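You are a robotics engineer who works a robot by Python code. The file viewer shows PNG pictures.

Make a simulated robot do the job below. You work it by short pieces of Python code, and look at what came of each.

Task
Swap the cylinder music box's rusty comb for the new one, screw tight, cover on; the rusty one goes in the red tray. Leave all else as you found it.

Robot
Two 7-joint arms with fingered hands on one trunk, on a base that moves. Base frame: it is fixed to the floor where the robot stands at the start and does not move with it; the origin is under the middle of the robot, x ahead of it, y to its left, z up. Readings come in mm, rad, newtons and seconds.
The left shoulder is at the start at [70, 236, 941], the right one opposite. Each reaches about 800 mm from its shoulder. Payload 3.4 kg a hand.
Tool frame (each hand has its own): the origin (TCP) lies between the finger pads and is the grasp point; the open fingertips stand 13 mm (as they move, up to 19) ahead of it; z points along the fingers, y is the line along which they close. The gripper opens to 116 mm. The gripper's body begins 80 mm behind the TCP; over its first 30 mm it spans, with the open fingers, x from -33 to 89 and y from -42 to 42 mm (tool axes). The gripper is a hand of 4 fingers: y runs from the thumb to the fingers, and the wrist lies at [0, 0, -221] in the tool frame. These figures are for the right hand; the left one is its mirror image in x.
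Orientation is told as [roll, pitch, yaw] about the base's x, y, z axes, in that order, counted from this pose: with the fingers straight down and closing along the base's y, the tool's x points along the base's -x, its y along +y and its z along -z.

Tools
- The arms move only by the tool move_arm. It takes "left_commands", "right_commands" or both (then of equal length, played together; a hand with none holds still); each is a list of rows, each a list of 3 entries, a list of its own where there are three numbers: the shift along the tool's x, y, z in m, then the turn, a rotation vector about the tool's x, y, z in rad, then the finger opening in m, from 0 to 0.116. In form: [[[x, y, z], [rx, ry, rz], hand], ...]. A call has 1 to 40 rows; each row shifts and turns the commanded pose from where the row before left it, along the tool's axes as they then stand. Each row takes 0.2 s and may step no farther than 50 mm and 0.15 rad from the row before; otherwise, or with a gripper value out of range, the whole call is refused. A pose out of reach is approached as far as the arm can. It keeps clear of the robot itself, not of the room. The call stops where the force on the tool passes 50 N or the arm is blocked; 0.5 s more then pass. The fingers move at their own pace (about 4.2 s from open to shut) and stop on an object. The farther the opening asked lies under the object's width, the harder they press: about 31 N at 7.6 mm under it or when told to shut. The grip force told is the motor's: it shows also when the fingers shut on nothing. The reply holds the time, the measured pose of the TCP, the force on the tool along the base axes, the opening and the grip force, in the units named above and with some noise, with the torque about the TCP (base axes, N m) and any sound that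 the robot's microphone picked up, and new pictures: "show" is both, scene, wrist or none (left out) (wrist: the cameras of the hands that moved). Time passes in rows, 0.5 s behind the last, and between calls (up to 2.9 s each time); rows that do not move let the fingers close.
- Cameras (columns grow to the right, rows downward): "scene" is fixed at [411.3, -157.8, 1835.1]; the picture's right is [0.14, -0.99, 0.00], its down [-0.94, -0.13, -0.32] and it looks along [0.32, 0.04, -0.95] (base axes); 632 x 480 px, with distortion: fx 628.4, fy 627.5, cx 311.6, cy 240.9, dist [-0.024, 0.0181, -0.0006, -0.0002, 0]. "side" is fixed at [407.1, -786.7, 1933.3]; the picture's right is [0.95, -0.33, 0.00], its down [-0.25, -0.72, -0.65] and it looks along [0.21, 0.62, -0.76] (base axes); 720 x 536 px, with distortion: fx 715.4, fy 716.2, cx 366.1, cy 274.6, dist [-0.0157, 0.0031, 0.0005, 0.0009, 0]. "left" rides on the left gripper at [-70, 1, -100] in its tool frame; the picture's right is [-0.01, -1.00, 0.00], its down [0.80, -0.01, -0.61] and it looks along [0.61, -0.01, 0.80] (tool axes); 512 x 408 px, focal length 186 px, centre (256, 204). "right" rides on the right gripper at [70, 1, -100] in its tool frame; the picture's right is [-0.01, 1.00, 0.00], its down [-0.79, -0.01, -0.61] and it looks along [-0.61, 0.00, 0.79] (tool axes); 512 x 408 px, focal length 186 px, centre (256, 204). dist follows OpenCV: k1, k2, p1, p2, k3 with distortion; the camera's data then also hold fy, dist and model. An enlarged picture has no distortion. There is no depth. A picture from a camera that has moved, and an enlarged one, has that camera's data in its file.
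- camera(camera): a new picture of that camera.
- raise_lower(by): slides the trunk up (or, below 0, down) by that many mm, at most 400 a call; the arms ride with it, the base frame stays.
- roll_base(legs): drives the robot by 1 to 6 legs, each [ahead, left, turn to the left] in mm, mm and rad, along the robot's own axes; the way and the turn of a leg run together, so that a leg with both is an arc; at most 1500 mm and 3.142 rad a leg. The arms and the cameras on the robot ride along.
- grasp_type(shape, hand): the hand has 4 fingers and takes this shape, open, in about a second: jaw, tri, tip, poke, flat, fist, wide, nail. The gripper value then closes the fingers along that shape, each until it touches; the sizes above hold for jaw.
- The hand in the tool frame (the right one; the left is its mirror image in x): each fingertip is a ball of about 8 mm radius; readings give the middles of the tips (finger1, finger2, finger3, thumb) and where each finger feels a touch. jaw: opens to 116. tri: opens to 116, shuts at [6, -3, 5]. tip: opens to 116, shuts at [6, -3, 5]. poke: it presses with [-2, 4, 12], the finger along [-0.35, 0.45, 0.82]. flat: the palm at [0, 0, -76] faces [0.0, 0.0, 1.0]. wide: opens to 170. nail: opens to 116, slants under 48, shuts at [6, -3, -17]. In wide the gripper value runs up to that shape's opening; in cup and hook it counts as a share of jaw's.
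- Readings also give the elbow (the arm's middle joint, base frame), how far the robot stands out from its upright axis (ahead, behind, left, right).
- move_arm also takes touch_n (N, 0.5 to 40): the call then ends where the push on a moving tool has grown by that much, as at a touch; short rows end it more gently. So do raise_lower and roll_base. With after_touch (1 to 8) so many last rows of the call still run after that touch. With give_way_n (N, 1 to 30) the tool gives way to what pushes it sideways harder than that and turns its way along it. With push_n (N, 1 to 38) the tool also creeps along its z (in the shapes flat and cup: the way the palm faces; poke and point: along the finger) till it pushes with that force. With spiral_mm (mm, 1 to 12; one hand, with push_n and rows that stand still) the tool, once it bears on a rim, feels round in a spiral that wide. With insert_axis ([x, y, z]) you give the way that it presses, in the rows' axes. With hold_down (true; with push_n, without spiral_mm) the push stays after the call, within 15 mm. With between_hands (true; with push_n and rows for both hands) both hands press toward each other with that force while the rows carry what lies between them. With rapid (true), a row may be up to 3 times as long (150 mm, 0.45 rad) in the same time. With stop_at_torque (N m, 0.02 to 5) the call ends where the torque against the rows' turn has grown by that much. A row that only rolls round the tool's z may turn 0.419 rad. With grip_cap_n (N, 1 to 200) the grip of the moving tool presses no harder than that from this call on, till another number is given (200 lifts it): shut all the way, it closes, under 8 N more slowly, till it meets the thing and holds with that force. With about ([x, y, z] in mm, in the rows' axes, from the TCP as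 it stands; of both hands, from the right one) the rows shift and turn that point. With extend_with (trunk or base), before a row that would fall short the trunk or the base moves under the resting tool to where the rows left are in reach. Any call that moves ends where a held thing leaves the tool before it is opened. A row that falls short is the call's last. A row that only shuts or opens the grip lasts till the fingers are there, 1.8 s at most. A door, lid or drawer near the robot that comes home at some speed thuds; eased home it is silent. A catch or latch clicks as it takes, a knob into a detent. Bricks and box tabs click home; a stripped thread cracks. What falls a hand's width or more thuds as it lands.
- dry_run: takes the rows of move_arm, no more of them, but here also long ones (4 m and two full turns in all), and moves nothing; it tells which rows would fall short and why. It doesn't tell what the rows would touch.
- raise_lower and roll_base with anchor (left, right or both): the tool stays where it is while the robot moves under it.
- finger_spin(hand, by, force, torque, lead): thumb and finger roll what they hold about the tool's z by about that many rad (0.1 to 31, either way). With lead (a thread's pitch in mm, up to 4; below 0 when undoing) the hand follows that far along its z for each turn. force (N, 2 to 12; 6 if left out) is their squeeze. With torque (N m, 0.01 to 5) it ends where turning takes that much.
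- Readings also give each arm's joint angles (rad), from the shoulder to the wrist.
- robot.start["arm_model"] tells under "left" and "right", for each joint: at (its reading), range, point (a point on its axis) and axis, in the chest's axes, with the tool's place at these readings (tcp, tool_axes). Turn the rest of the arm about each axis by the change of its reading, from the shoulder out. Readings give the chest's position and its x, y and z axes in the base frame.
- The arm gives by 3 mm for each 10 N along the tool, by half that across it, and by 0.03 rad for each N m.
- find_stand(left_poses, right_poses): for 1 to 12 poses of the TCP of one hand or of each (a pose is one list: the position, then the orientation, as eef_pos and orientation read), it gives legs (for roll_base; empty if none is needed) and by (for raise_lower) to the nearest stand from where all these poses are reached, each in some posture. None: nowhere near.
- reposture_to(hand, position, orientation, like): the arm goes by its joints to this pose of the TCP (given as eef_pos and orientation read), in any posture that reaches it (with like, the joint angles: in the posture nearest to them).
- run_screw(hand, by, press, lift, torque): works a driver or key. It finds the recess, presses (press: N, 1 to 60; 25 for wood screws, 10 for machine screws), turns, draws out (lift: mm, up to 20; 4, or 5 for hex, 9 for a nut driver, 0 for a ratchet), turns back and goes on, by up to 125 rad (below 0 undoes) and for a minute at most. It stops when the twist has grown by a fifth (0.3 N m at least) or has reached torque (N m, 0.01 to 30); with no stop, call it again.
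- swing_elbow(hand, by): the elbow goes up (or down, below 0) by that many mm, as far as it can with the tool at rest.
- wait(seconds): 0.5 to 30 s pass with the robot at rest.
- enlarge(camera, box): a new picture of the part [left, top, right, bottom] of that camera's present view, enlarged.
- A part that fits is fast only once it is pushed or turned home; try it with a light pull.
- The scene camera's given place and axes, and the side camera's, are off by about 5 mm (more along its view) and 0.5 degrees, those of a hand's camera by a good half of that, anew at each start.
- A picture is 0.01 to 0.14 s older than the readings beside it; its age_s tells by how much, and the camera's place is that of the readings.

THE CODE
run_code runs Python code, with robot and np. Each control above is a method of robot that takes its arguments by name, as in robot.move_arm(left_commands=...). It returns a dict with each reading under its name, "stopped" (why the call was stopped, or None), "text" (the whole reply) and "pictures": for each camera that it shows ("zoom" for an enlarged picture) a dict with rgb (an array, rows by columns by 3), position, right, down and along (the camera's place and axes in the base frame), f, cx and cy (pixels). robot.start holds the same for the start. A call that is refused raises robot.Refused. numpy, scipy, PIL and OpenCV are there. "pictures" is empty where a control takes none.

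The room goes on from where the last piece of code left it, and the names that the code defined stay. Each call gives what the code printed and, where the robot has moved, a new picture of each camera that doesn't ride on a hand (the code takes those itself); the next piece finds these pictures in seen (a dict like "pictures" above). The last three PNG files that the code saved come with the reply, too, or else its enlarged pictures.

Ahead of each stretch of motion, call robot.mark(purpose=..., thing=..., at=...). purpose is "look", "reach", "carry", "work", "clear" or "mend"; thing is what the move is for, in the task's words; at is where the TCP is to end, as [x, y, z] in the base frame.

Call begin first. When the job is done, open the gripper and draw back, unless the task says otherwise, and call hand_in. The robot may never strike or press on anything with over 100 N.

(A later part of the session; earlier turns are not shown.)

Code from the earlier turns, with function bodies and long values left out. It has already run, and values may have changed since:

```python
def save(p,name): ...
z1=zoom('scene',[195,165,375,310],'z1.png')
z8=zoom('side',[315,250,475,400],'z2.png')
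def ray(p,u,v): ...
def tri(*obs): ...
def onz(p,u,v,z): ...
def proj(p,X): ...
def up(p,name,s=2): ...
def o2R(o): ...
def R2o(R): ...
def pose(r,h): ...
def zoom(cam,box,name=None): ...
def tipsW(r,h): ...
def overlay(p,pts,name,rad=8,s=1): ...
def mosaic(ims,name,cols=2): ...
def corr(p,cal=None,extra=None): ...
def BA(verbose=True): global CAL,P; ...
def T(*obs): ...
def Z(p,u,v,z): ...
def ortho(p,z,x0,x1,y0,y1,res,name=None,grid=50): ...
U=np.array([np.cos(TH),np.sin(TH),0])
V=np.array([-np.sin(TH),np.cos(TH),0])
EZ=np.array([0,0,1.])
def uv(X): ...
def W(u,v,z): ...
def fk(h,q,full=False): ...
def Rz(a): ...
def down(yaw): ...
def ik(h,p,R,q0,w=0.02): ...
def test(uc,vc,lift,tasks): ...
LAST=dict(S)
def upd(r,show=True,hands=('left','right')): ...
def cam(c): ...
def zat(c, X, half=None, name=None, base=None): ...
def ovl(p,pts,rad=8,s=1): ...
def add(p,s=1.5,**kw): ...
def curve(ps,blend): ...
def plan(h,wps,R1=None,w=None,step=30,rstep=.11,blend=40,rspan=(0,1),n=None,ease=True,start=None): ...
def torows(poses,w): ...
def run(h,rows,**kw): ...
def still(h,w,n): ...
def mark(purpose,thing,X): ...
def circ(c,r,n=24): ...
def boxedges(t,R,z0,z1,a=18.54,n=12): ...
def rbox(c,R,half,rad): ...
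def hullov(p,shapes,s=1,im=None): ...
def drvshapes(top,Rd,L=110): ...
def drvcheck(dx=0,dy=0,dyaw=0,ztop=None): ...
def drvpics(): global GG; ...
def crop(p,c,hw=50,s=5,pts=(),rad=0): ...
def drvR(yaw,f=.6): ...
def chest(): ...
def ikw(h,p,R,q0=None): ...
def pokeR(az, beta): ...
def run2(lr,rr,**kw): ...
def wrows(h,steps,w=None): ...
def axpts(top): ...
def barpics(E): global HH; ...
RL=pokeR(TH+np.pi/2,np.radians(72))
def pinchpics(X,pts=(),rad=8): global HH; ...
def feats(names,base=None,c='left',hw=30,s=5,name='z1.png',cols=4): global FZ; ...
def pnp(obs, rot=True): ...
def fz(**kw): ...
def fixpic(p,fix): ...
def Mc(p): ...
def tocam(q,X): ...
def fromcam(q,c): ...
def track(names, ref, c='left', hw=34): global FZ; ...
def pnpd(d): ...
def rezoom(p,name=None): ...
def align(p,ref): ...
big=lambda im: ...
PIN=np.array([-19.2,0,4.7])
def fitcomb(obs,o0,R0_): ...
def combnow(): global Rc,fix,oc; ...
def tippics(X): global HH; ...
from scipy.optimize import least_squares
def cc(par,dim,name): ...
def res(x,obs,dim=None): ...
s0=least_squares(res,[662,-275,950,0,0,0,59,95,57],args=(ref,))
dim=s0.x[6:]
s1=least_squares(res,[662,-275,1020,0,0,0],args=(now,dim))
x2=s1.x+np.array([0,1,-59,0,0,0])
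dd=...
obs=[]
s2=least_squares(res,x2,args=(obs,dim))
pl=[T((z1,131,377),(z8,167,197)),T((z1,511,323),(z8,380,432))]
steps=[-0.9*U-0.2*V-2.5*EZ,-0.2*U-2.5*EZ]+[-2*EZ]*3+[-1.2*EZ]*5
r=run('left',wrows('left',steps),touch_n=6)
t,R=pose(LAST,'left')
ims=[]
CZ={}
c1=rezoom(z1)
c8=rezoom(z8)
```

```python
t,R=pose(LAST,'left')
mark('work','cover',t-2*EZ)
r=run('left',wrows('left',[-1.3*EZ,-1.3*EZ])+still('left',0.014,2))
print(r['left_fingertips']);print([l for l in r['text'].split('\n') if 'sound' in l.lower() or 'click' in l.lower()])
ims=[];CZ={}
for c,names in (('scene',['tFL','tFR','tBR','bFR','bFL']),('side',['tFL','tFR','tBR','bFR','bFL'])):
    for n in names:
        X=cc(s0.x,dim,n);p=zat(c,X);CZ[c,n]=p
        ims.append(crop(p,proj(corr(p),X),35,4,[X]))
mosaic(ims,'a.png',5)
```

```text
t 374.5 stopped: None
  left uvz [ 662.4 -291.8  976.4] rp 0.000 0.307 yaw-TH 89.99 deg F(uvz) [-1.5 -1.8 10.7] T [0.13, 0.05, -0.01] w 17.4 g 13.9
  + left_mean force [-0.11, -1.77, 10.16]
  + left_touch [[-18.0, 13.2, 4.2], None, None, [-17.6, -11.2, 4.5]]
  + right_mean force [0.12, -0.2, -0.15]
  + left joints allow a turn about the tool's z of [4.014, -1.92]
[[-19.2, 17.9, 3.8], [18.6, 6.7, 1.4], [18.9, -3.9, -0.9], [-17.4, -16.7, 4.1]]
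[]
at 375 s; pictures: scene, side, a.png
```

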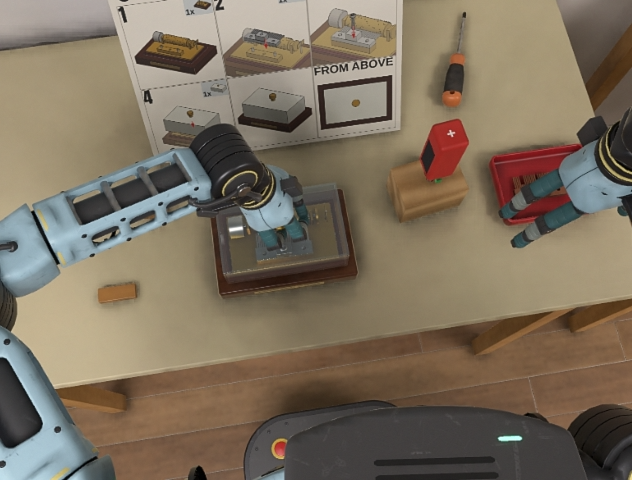

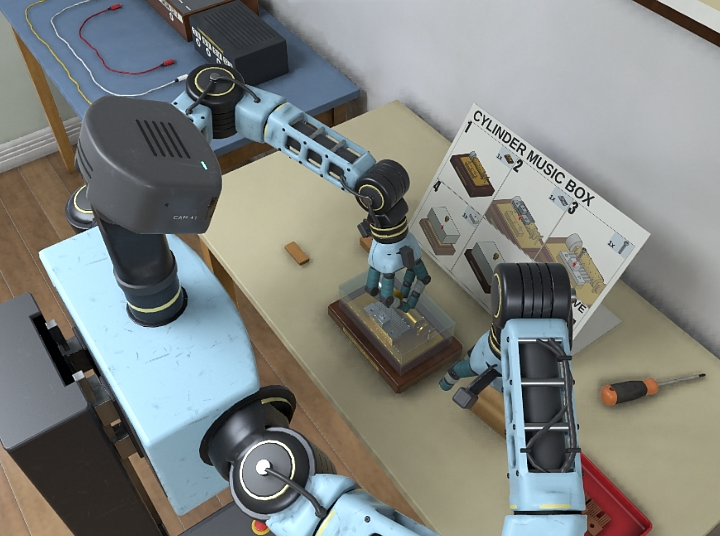

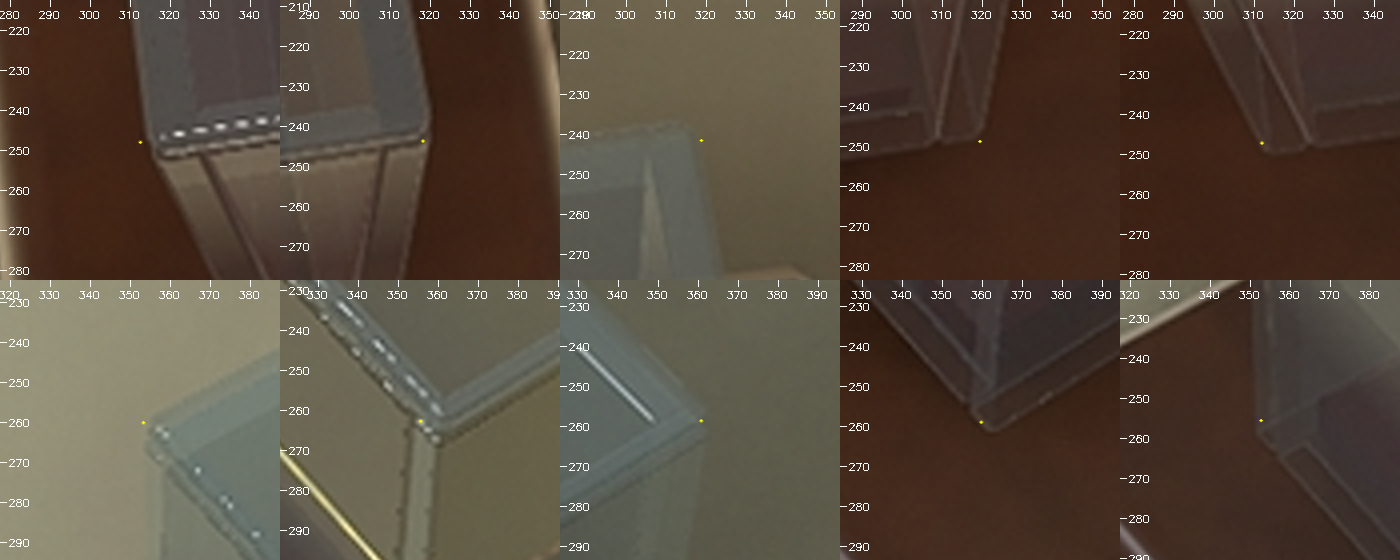

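```python
goal=W(580,-160,1140)
mark('clear','cover',goal)
r=run('left',wrows('left',[3.5*EZ],w=0.045)+still('left',0.045,2))
t,R=pose(LAST,'left')
if r['left_gripper_width']>32:
    rows=plan('left',[t+75*EZ,goal],R1=RL,w=0.116,step=28,blend=40)
    r=run('left',rows)
c1=rezoom(z1);c8=rezoom(z8)
mosaic([align(c1,z1),align(c8,z8),ovl(z1,[],0),ovl(z8,[],0)],'b.png')
```

```text
t 375.6 stopped: None
  left uvz [ 662.6 -291.7  974.2] rp 0.003 0.312 yaw-TH 90.05 deg F(uvz) [-0.1  1.1 -0.2] T [0.02, 0.0, -0.01] w 44.4 g 0.1
  + left_mean force [0.01, -0.07, 1.04]
  + right_mean force [-0.04, 0.1, 0.15]
  + left joints allow a turn about the tool's z of [4.014, -1.92]
t 378.6 stopped: None
  left uvz [ 580.4 -159.1 1140.5] rp -0.003 0.316 yaw-TH 90.05 deg F(uvz) [-0.7 -0.2  0.2] T [0.0, 0.01, -0.01] w 115.3 g 0.1
  + left joints allow a turn about the tool's z of [4.014, -1.92]
at 379 s; pictures: scene, side, b.png
```

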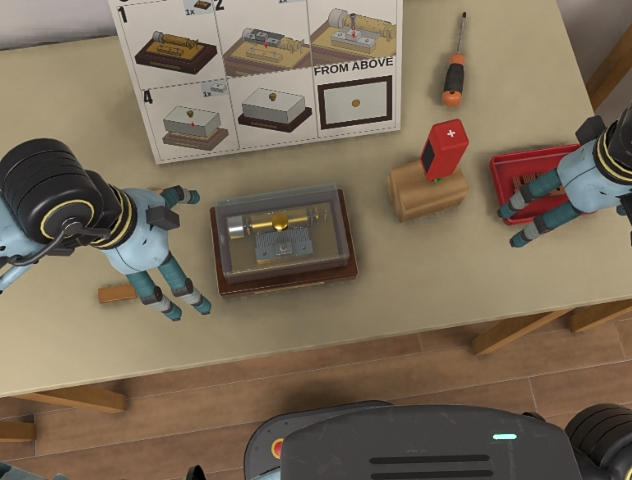

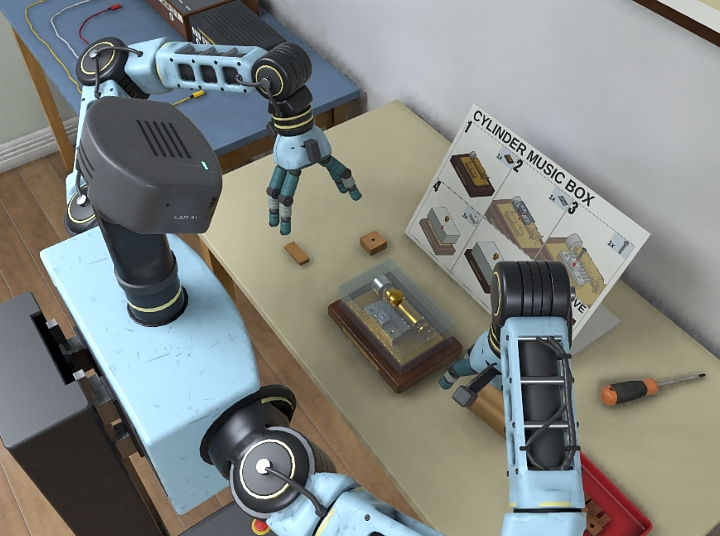

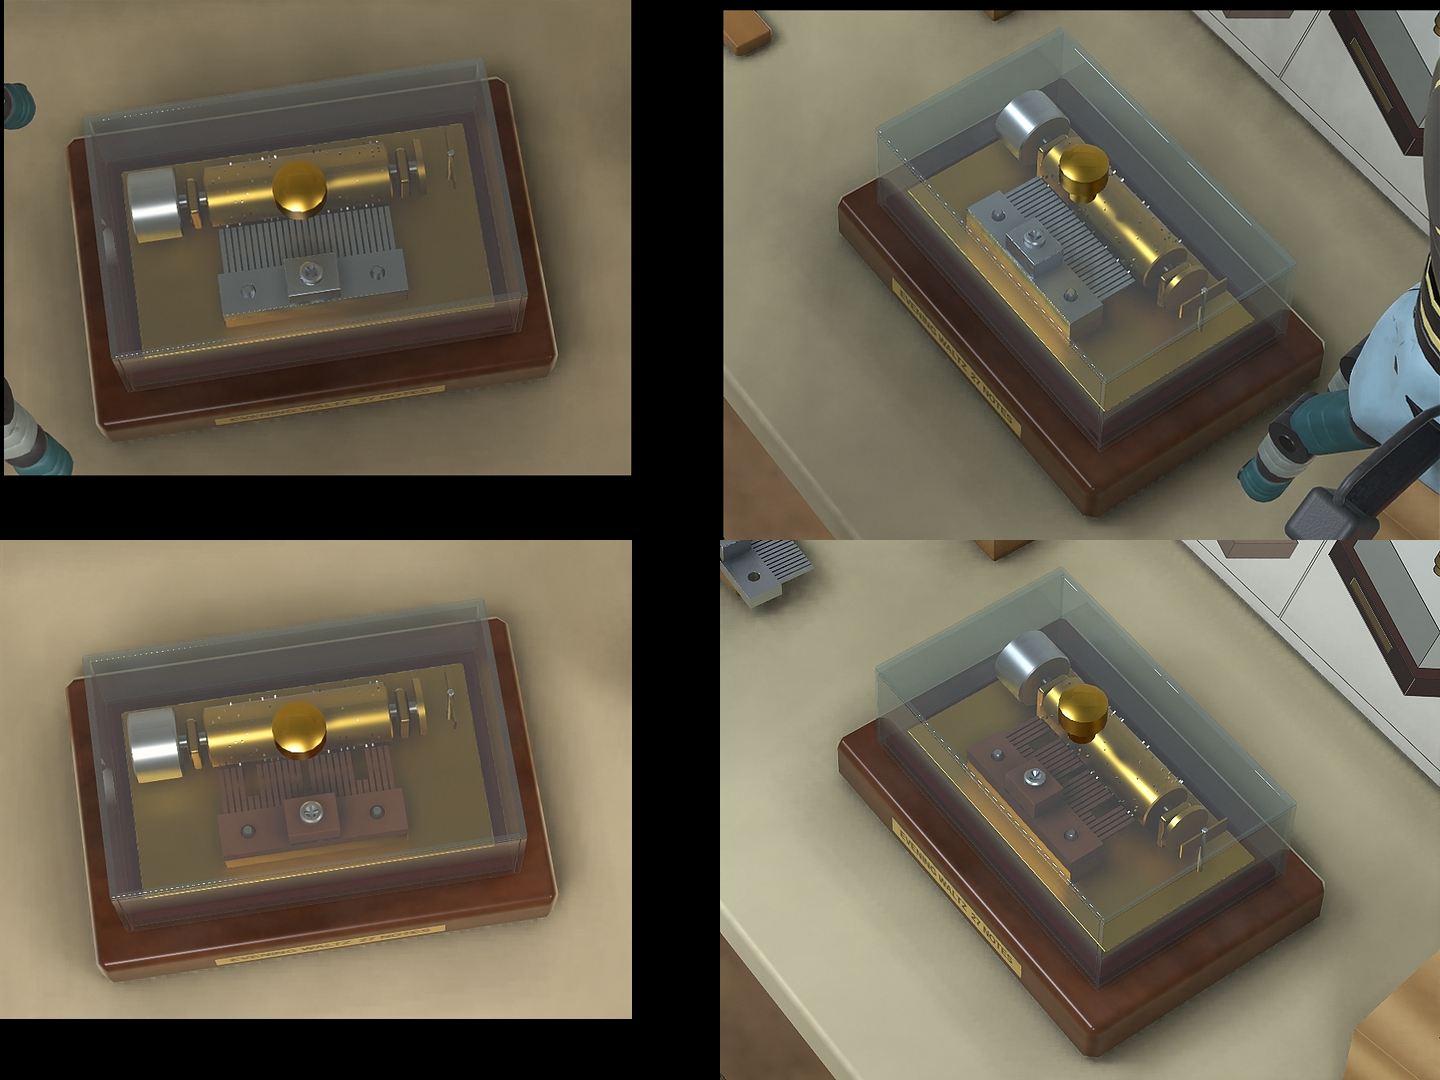

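```python
a=cam('scene');b=cam('side')
mosaic([np.asarray(robot.start['pictures']['scene']['rgb']).astype(np.uint8),np.asarray(robot.start['pictures']['side']['rgb']).astype(np.uint8),ovl(a,[],0),ovl(b,[],0)],'a.png')
tr=zoom('right',[140,110,330,262]);sh=zoom('side',[400,90,660,340]);sh2=zoom('scene',[110,0,410,170])
mosaic([np.asarray(x['rgb']).astype(np.uint8) for x in (tr,sh,sh2)],'b.png')
```

```text
at 379 s; pictures: a.png, b.png
```

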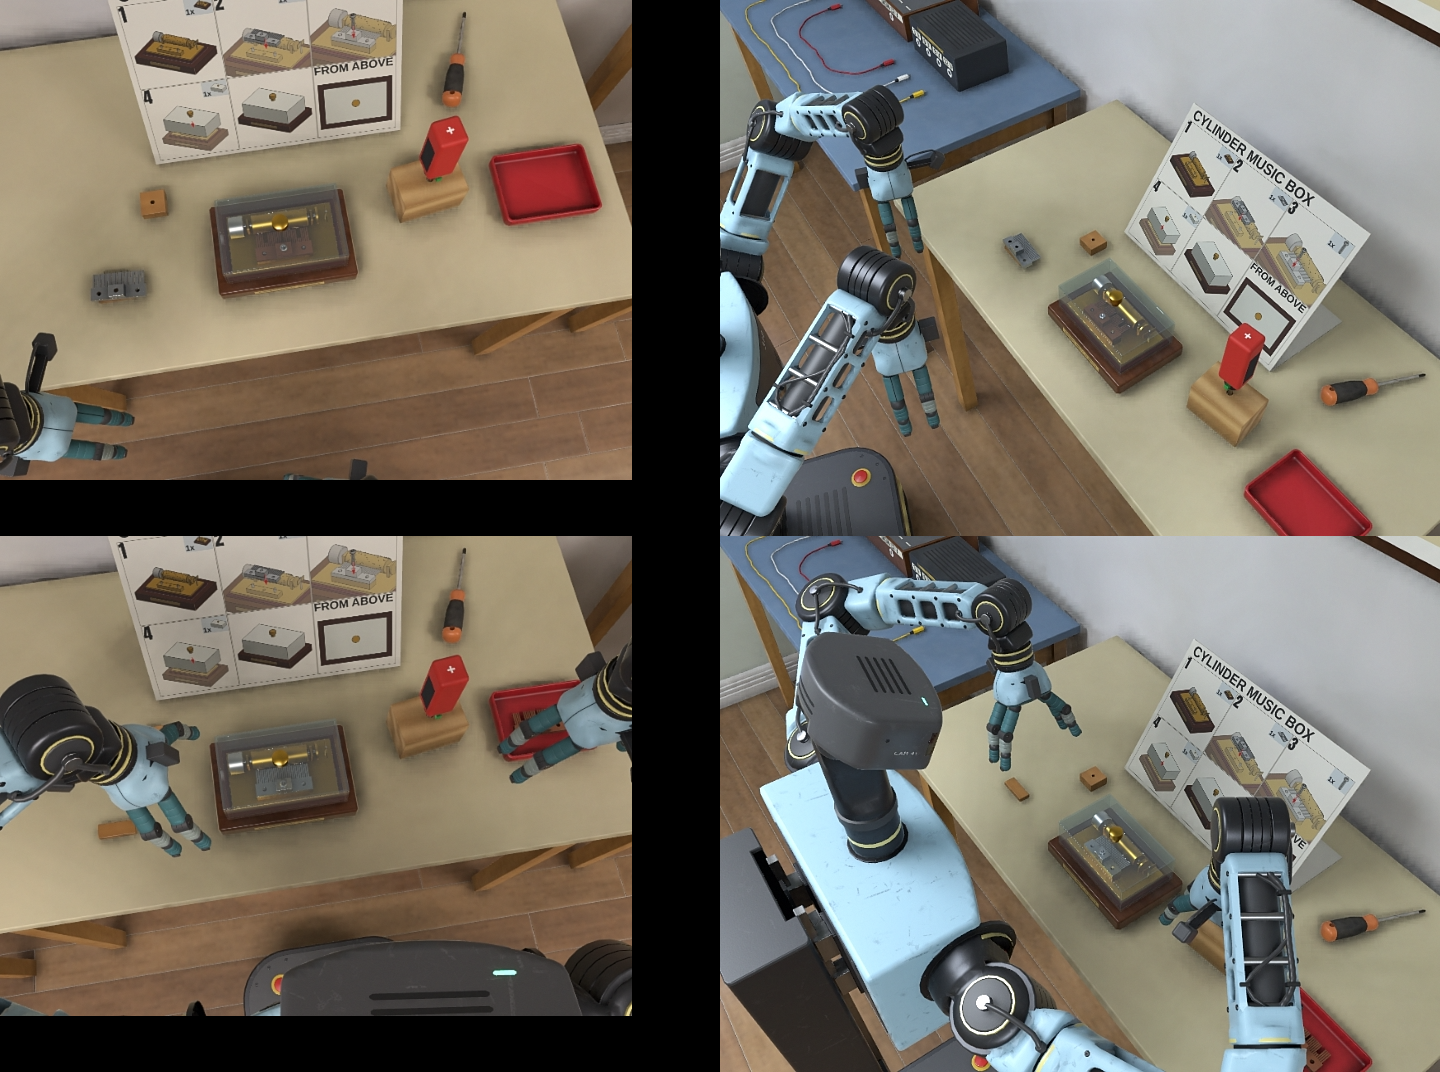

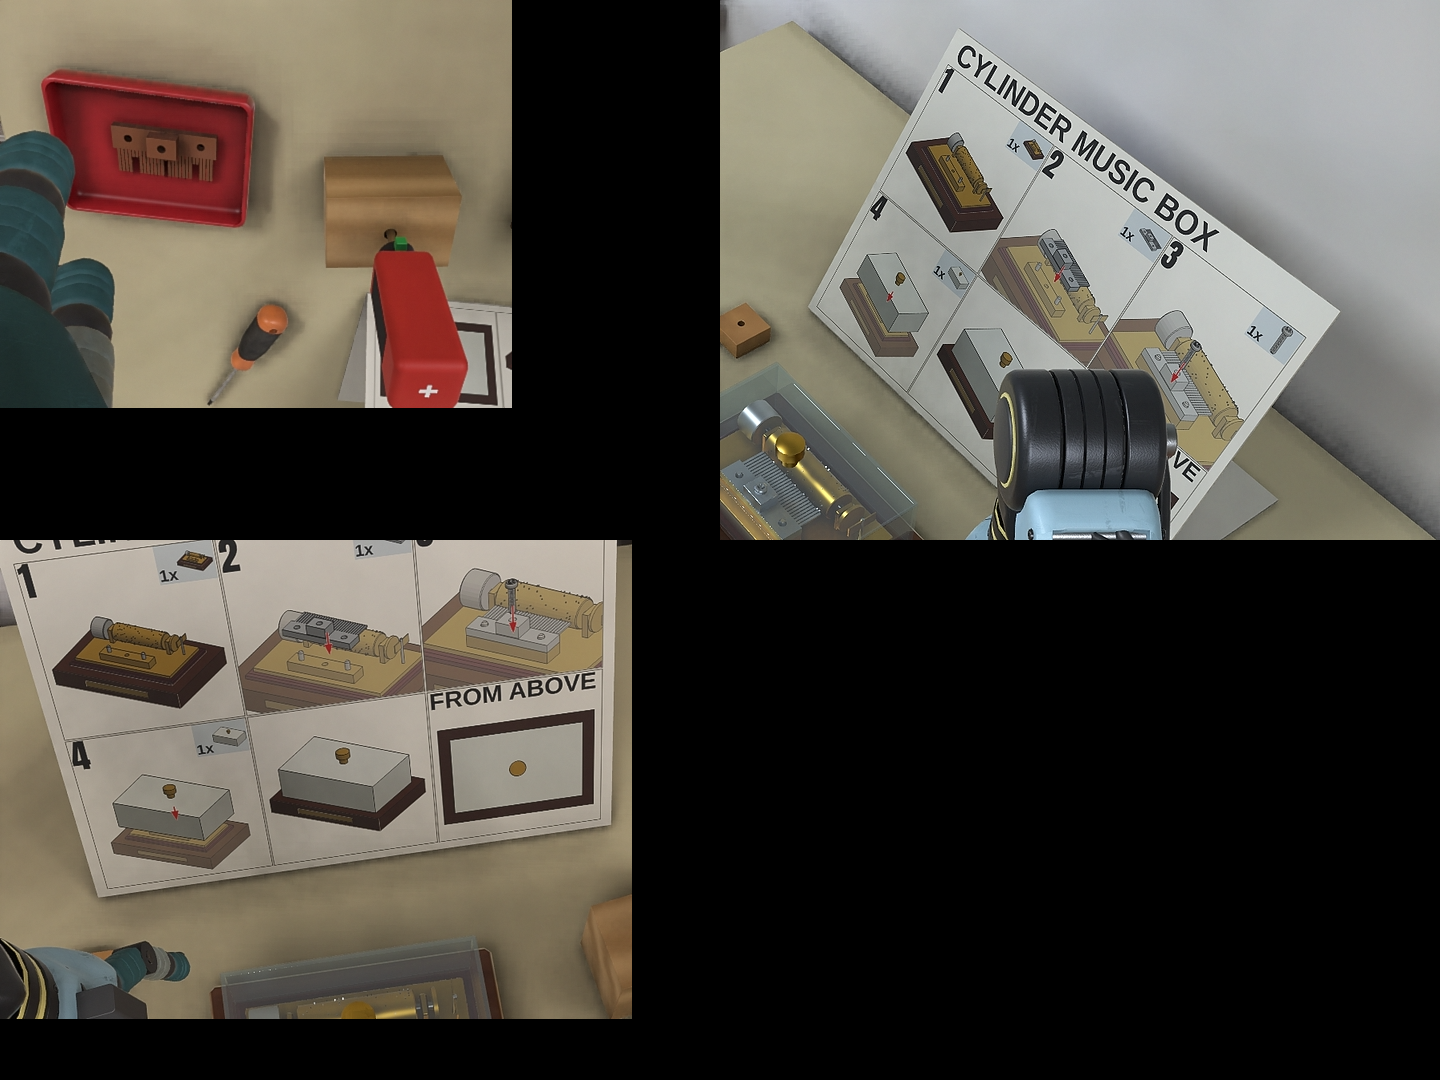

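Request:
hand_in()

```text
Handed in.
```

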